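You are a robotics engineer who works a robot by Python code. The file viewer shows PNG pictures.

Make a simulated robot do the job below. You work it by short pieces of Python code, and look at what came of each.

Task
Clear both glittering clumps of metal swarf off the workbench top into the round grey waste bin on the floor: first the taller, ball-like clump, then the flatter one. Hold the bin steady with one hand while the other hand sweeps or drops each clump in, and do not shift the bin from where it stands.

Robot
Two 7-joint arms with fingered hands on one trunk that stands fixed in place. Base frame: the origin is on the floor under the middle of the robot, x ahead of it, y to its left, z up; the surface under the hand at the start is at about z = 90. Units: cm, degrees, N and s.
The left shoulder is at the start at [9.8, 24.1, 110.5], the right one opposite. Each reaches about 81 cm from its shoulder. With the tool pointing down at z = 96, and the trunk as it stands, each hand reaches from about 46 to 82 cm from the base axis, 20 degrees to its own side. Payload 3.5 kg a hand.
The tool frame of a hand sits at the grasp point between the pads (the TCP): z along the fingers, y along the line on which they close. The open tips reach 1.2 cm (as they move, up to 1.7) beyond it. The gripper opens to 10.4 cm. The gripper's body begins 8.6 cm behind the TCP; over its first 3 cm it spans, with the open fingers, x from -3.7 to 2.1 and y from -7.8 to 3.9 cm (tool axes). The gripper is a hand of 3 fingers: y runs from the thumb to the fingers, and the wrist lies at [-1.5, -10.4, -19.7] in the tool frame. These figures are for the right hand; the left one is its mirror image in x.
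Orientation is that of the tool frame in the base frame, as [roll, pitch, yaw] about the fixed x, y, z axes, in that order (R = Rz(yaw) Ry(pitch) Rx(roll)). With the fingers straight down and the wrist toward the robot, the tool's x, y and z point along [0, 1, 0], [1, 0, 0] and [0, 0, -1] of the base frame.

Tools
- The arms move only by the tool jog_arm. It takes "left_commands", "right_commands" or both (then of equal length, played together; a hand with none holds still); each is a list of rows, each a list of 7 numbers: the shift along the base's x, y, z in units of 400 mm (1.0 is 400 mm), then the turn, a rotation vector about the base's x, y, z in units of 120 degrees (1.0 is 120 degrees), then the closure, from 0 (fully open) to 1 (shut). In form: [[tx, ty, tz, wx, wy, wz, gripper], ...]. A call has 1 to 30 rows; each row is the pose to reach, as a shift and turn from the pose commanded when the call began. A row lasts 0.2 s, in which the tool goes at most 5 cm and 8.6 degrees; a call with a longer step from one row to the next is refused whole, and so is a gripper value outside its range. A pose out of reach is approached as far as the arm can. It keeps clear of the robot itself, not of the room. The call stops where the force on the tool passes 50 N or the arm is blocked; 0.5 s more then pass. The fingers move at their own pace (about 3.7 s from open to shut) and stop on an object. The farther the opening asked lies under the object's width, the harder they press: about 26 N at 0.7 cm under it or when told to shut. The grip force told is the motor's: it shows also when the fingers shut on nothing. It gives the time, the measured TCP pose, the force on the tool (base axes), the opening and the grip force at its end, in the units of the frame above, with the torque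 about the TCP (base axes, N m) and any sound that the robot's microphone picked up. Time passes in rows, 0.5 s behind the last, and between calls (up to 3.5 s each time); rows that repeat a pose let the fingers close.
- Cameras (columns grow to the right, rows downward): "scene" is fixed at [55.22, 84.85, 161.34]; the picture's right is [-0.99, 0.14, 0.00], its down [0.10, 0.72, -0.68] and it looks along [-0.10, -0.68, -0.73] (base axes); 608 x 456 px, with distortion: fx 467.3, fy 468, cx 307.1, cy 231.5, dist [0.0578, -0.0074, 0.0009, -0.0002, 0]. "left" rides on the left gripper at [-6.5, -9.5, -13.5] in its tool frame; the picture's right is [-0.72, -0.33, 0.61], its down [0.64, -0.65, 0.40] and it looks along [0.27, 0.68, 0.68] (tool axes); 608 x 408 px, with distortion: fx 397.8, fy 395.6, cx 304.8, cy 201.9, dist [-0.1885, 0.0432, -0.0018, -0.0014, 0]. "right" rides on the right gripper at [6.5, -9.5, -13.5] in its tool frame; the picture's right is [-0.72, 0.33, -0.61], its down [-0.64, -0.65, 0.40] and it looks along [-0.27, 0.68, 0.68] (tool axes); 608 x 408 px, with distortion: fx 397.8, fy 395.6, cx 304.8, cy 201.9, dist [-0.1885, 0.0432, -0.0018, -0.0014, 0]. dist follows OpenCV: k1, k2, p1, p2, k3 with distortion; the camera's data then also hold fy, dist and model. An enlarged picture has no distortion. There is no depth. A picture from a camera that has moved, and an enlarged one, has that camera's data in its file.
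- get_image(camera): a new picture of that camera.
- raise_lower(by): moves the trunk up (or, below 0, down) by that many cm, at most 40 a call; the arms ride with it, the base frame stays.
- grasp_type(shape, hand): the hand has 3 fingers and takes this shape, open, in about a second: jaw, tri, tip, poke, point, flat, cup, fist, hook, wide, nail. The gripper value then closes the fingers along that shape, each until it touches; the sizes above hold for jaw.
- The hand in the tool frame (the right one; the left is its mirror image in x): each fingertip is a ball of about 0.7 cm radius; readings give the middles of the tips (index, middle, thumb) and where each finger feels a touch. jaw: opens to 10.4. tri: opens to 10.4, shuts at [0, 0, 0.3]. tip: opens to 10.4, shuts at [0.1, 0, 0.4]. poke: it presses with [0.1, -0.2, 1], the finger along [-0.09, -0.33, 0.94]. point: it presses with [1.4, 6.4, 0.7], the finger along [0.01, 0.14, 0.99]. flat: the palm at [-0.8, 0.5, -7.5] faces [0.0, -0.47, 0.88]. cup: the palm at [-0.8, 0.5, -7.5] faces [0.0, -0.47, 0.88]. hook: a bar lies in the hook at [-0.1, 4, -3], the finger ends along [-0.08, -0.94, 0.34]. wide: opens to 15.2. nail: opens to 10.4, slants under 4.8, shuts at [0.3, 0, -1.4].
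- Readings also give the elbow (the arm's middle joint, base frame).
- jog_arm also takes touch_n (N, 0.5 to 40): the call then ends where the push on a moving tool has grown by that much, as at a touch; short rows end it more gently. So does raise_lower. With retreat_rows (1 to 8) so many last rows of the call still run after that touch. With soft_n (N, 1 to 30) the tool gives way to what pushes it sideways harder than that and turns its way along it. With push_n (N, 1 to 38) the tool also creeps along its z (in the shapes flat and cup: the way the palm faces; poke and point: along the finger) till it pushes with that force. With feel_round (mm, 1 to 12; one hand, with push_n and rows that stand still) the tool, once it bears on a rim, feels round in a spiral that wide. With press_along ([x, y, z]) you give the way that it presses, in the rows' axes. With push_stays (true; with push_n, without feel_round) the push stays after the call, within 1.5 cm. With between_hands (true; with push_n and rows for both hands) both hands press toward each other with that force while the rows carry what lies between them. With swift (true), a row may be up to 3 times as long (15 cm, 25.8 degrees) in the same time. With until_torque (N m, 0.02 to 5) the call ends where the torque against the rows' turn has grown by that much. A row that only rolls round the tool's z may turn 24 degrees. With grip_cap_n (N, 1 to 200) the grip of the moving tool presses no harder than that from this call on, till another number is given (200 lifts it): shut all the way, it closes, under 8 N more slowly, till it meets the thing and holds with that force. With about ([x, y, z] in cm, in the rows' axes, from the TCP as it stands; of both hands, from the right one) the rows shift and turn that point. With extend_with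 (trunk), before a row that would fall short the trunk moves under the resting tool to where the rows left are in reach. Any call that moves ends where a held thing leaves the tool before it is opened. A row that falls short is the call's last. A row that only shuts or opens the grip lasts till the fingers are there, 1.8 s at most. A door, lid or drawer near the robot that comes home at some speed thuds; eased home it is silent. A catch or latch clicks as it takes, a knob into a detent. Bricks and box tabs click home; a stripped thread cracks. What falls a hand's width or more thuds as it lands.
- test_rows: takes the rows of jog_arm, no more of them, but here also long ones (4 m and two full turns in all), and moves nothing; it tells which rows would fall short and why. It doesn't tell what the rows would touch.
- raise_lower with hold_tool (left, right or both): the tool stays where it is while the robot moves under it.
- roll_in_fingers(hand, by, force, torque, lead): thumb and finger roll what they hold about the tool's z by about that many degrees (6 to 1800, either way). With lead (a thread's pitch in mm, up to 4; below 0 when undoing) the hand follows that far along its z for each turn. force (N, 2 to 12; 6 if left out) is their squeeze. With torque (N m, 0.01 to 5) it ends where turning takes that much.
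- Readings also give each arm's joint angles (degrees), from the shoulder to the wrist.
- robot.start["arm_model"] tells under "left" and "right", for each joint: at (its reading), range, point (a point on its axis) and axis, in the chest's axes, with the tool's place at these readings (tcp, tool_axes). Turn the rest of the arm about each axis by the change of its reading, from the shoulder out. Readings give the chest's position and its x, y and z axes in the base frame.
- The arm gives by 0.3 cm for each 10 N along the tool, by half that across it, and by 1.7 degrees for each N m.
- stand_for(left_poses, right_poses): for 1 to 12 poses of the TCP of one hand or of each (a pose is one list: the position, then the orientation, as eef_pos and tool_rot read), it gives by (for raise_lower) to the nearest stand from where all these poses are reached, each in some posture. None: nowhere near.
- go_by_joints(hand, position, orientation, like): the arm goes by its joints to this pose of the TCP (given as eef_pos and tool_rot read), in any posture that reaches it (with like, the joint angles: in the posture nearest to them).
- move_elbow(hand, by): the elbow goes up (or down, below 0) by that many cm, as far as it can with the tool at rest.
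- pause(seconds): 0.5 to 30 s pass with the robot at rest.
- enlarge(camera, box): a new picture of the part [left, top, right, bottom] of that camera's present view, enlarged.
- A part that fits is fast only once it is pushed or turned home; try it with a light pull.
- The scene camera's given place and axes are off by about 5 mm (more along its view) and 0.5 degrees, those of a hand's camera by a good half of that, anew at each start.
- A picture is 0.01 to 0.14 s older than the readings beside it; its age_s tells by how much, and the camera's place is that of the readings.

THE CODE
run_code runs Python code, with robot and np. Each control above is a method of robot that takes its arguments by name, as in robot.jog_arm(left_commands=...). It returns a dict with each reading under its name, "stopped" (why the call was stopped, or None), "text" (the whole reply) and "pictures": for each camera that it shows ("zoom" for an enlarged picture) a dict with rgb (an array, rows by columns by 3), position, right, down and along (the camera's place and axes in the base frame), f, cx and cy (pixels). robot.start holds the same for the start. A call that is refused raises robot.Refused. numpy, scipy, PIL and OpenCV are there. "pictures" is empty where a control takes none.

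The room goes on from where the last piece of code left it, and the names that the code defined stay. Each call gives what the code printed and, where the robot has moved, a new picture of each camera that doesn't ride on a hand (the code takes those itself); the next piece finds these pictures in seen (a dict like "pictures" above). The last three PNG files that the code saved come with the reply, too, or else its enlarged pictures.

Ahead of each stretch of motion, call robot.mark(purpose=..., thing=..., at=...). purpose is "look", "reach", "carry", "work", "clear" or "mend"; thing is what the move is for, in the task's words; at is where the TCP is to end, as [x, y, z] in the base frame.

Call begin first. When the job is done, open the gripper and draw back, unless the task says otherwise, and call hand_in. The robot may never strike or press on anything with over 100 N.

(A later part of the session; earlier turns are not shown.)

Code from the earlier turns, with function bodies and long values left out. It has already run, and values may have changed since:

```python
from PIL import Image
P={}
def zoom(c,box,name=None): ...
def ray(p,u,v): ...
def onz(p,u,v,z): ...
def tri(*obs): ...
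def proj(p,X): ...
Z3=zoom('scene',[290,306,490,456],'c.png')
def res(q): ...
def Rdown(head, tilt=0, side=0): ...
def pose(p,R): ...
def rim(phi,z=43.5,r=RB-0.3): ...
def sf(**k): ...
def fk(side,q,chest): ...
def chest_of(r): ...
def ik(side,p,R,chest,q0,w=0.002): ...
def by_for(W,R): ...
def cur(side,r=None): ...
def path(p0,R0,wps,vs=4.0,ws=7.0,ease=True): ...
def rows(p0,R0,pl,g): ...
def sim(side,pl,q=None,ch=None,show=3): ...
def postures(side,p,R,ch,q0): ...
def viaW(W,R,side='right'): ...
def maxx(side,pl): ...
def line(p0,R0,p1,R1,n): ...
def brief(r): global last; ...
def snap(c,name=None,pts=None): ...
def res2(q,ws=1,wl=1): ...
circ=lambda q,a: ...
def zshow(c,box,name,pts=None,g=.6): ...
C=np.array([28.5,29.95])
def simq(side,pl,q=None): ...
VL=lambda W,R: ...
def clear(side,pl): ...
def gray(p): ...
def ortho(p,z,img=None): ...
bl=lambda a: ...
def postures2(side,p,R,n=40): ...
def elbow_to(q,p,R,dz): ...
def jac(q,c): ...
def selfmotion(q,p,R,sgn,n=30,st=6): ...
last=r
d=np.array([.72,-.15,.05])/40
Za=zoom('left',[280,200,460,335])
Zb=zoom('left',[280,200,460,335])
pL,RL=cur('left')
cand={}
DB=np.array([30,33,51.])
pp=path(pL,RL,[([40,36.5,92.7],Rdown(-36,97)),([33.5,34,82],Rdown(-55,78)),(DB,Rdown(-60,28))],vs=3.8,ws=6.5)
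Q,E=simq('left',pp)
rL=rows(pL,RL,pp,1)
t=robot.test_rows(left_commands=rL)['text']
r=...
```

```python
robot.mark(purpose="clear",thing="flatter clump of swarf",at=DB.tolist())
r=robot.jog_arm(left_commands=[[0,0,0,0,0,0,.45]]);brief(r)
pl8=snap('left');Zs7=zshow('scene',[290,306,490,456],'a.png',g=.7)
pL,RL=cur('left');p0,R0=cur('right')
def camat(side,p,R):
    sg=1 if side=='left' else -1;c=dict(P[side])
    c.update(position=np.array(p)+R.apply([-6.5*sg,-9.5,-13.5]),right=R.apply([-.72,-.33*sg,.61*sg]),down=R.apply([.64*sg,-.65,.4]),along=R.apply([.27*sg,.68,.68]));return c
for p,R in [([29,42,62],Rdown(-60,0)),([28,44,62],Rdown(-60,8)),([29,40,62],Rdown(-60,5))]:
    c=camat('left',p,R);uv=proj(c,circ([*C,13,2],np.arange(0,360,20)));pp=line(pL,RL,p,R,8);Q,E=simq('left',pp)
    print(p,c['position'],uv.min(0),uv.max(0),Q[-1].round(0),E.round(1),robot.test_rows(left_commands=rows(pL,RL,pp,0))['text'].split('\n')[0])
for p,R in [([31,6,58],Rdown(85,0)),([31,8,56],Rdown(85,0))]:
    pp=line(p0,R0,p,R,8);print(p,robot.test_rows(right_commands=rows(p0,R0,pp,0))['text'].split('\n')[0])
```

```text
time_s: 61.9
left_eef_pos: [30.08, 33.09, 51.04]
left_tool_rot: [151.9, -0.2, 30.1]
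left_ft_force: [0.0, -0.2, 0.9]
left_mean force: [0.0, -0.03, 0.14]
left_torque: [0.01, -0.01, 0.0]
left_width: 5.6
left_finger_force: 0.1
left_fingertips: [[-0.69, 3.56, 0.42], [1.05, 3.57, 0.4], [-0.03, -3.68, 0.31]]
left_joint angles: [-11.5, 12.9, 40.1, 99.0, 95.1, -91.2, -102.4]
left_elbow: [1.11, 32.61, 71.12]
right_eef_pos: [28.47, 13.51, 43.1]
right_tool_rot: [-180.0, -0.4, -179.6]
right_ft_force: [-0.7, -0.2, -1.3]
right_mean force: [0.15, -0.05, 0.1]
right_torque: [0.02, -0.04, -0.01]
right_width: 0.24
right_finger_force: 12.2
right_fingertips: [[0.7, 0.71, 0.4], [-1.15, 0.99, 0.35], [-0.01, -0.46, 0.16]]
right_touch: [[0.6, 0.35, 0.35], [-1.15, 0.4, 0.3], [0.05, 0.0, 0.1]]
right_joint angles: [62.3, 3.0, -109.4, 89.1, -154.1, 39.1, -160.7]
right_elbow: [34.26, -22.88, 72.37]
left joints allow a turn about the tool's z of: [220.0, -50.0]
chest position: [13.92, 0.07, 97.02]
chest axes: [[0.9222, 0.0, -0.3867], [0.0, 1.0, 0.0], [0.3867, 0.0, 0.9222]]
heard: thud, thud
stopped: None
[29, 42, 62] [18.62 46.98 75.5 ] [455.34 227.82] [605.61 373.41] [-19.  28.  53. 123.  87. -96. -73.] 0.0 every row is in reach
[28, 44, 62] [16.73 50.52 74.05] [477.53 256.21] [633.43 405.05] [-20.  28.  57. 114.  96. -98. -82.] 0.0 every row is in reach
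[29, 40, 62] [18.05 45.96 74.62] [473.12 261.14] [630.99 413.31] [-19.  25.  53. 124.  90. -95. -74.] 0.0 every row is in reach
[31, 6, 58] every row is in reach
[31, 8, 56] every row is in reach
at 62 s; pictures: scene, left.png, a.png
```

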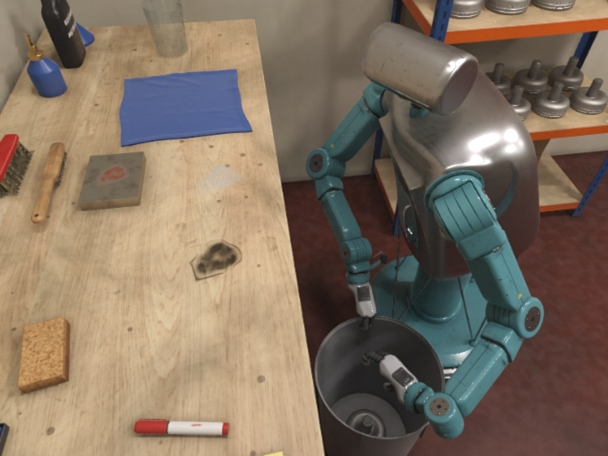

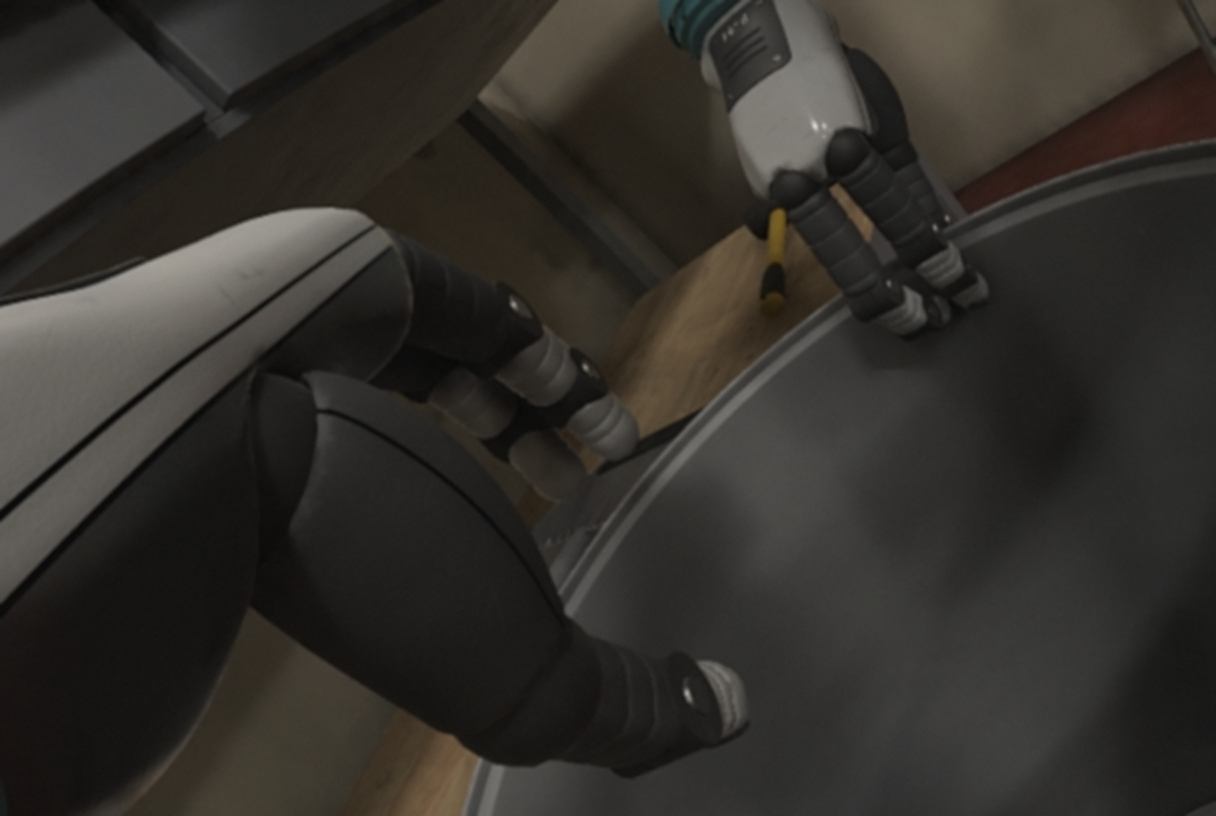

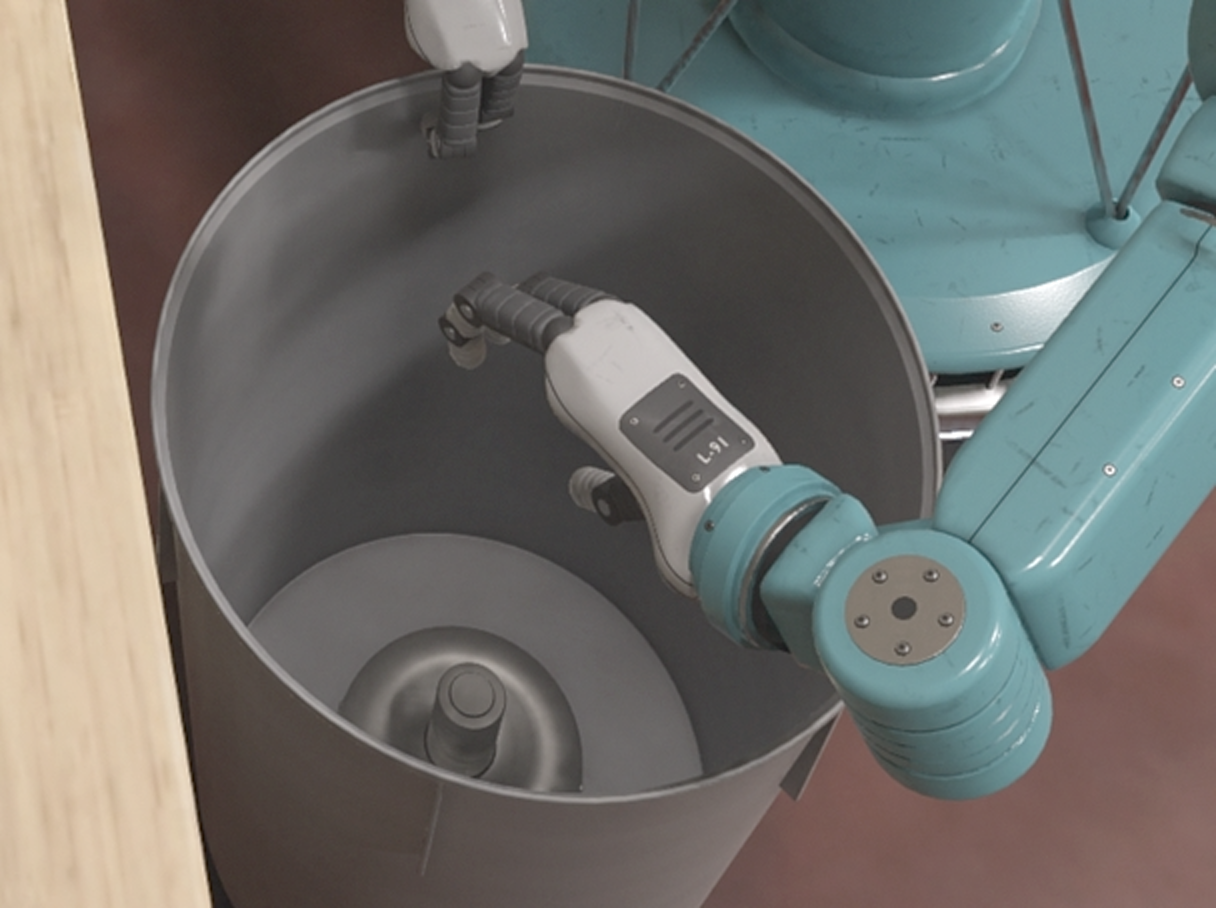

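```python
EL=np.array([33,39,63.]);ER=np.array([30.5,7,58.])
pR=[(p0,R0)]*4+path(p0,R0,[(p0+[0,0,6],R0),(ER,Rdown(86))],vs=3)
n=len(pR);pp=line(pL,RL,EL,Rdown(-60,0),n)
rR=rows(p0,R0,pR,np.clip(np.linspace(.8,-.1,n),0,1));rL=rows(pL,RL,pp,np.clip(np.linspace(.4,-.1,n),0,1))
t=robot.test_rows(left_commands=rL,right_commands=rR)['text'];print(n,t)
if t.startswith('every'):
    robot.mark(purpose="clear",thing="round grey waste bin",at=ER.tolist())
    r=robot.jog_arm(left_commands=rL,right_commands=rR);brief(r)
    pl9=snap('left');Zl=zshow('left',[398,230,608,408],'b.png',g=.7)
    Zb=zoom('scene',[290,306,490,456])
    Image.fromarray(np.vstack([np.hstack([Z3['rgb'],Zb['rgb']]),np.hstack([P['scene']['rgb'],robot.get_image(camera='scene')['pictures']['scene']['rgb']])]).astype('uint8')).save('a.png')
```

```text
12 every row is in reach
left fingertips at the last pose, as now bent (base frame): [[34.1, 35.5, 62.5], [35.7, 36.4, 62.5], [31.1, 42.1, 62.6]]
right fingertips at the last pose, as now bent (base frame): [[29.8, 7.7, 57.6], [31.7, 7.9, 57.6], [30.5, 6.5, 57.8]]
time_s: 64.8
left_eef_pos: [32.96, 38.97, 62.83]
left_tool_rot: [179.9, 0.2, 29.7]
left_ft_force: [-0.2, 0.0, 0.7]
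left_torque: [0.0, -0.01, -0.02]
left_width: 9.55
left_finger_force: 0.1
left_fingertips: [[-0.59, 5.81, 0.29], [1.11, 5.89, 0.37], [0.05, -5.85, 0.19]]
left_joint angles: [-12.3, 31.4, 45.9, 126.6, 84.1, -95.5, -63.3]
left_elbow: [3.14, 41.36, 75.03]
right_eef_pos: [30.41, 7.04, 57.97]
right_tool_rot: [179.8, -0.1, 176.1]
right_ft_force: [-0.5, -1.2, -0.1]
right_torque: [-0.01, 0.0, 0.0]
right_width: 10.26
right_finger_force: 0.1
right_fingertips: [[0.57, 5.8, 0.3], [-1.11, 5.96, 0.38], [0.02, -5.95, 0.25]]
right_joint angles: [74.7, 17.8, -100.7, 125.7, -148.5, 60.5, -152.3]
right_elbow: [38.69, -30.37, 77.47]
left joints allow a turn about the tool's z of: [180.0, -50.0]
right joints allow a turn about the tool's z of: [0.0, -30.0]
chest position: [13.94, 0.07, 96.99]
chest axes: [[0.922, 0.0, -0.3872], [0.0, 1.0, 0.0], [0.3872, 0.0, 0.922]]
stopped: None
at 66 s; pictures: scene, left.png, b.png, a.png
```

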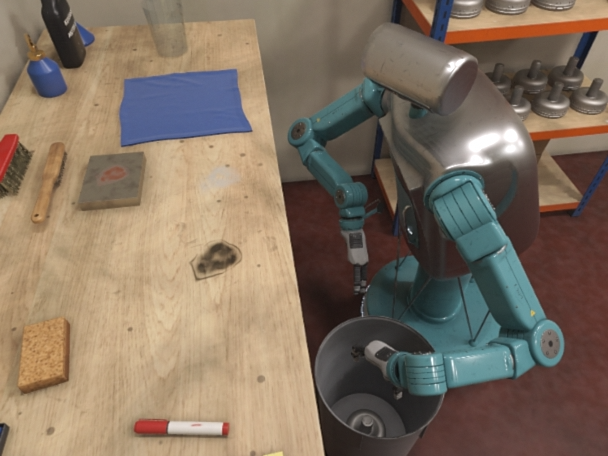

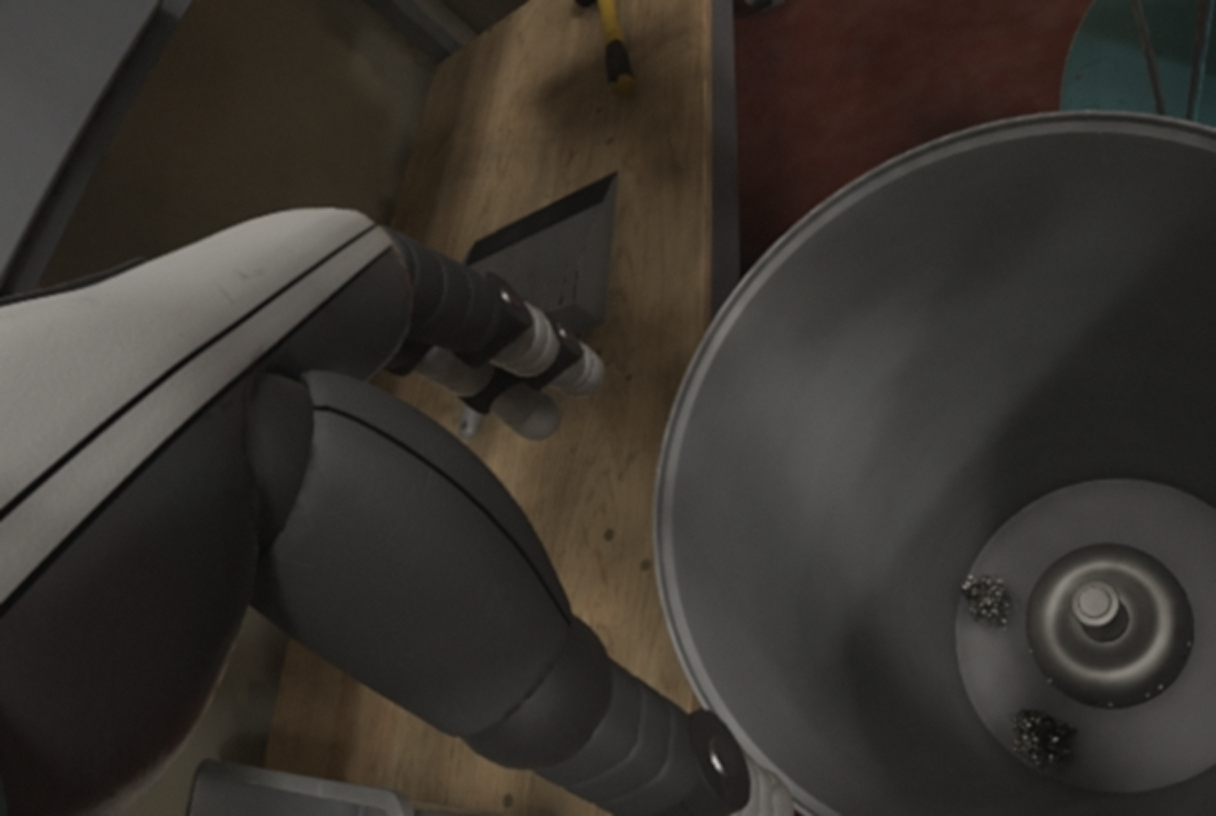

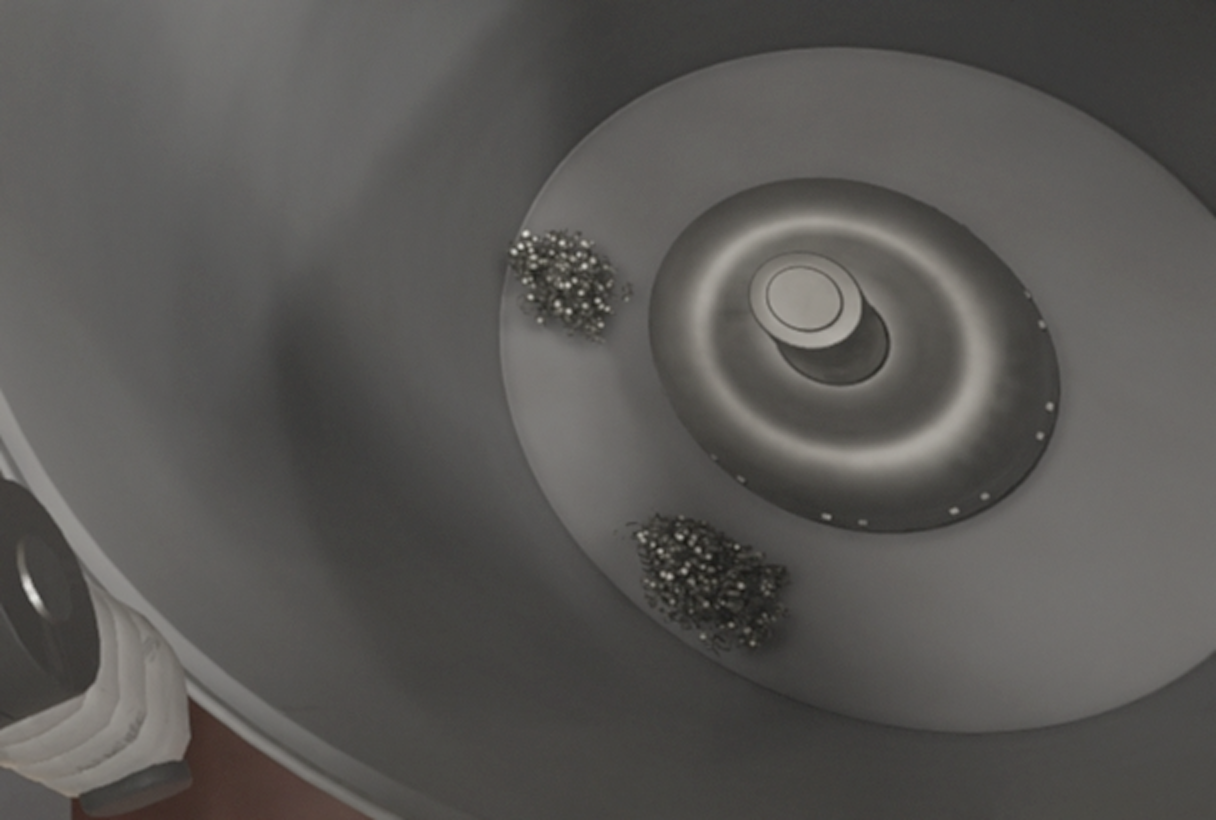

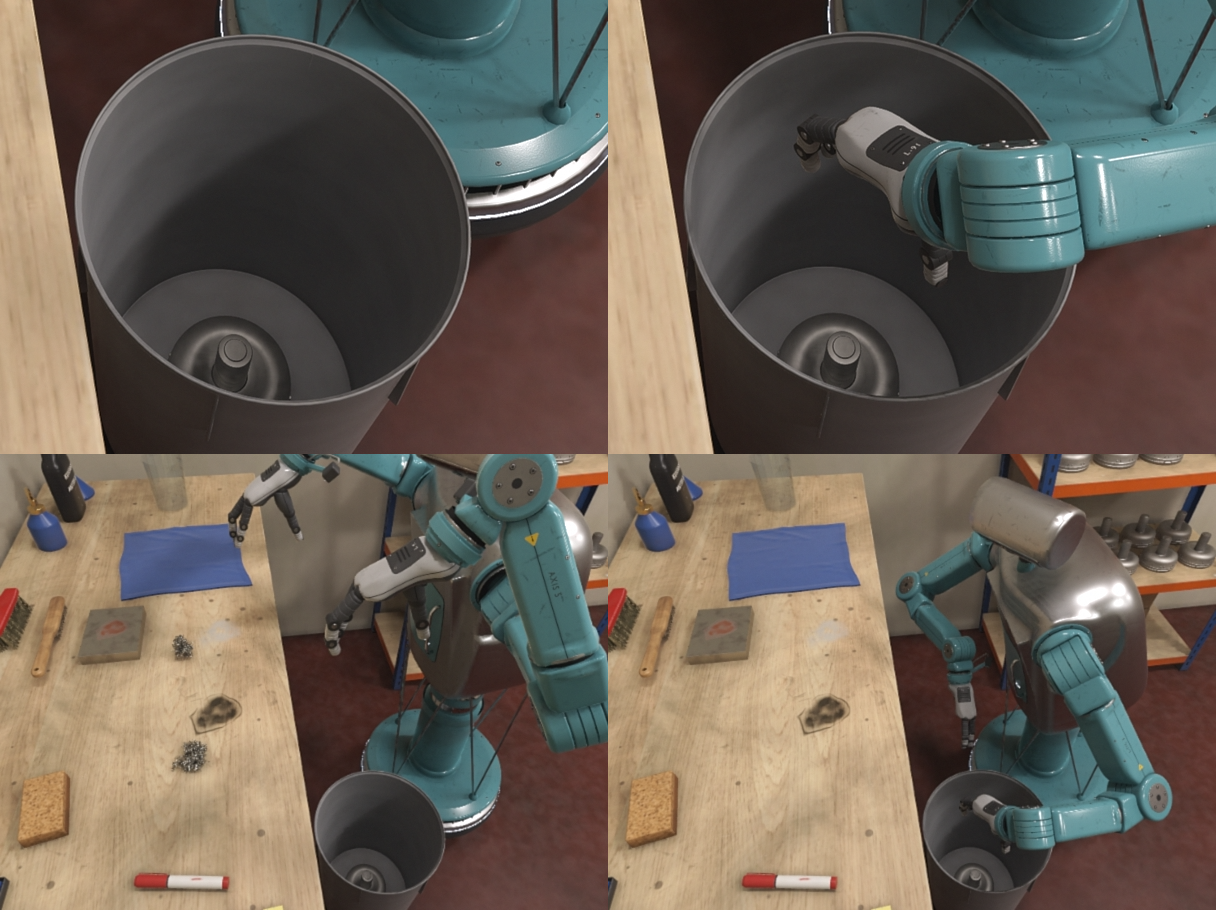

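Request:
hand_in()

```text
Handed in.
```

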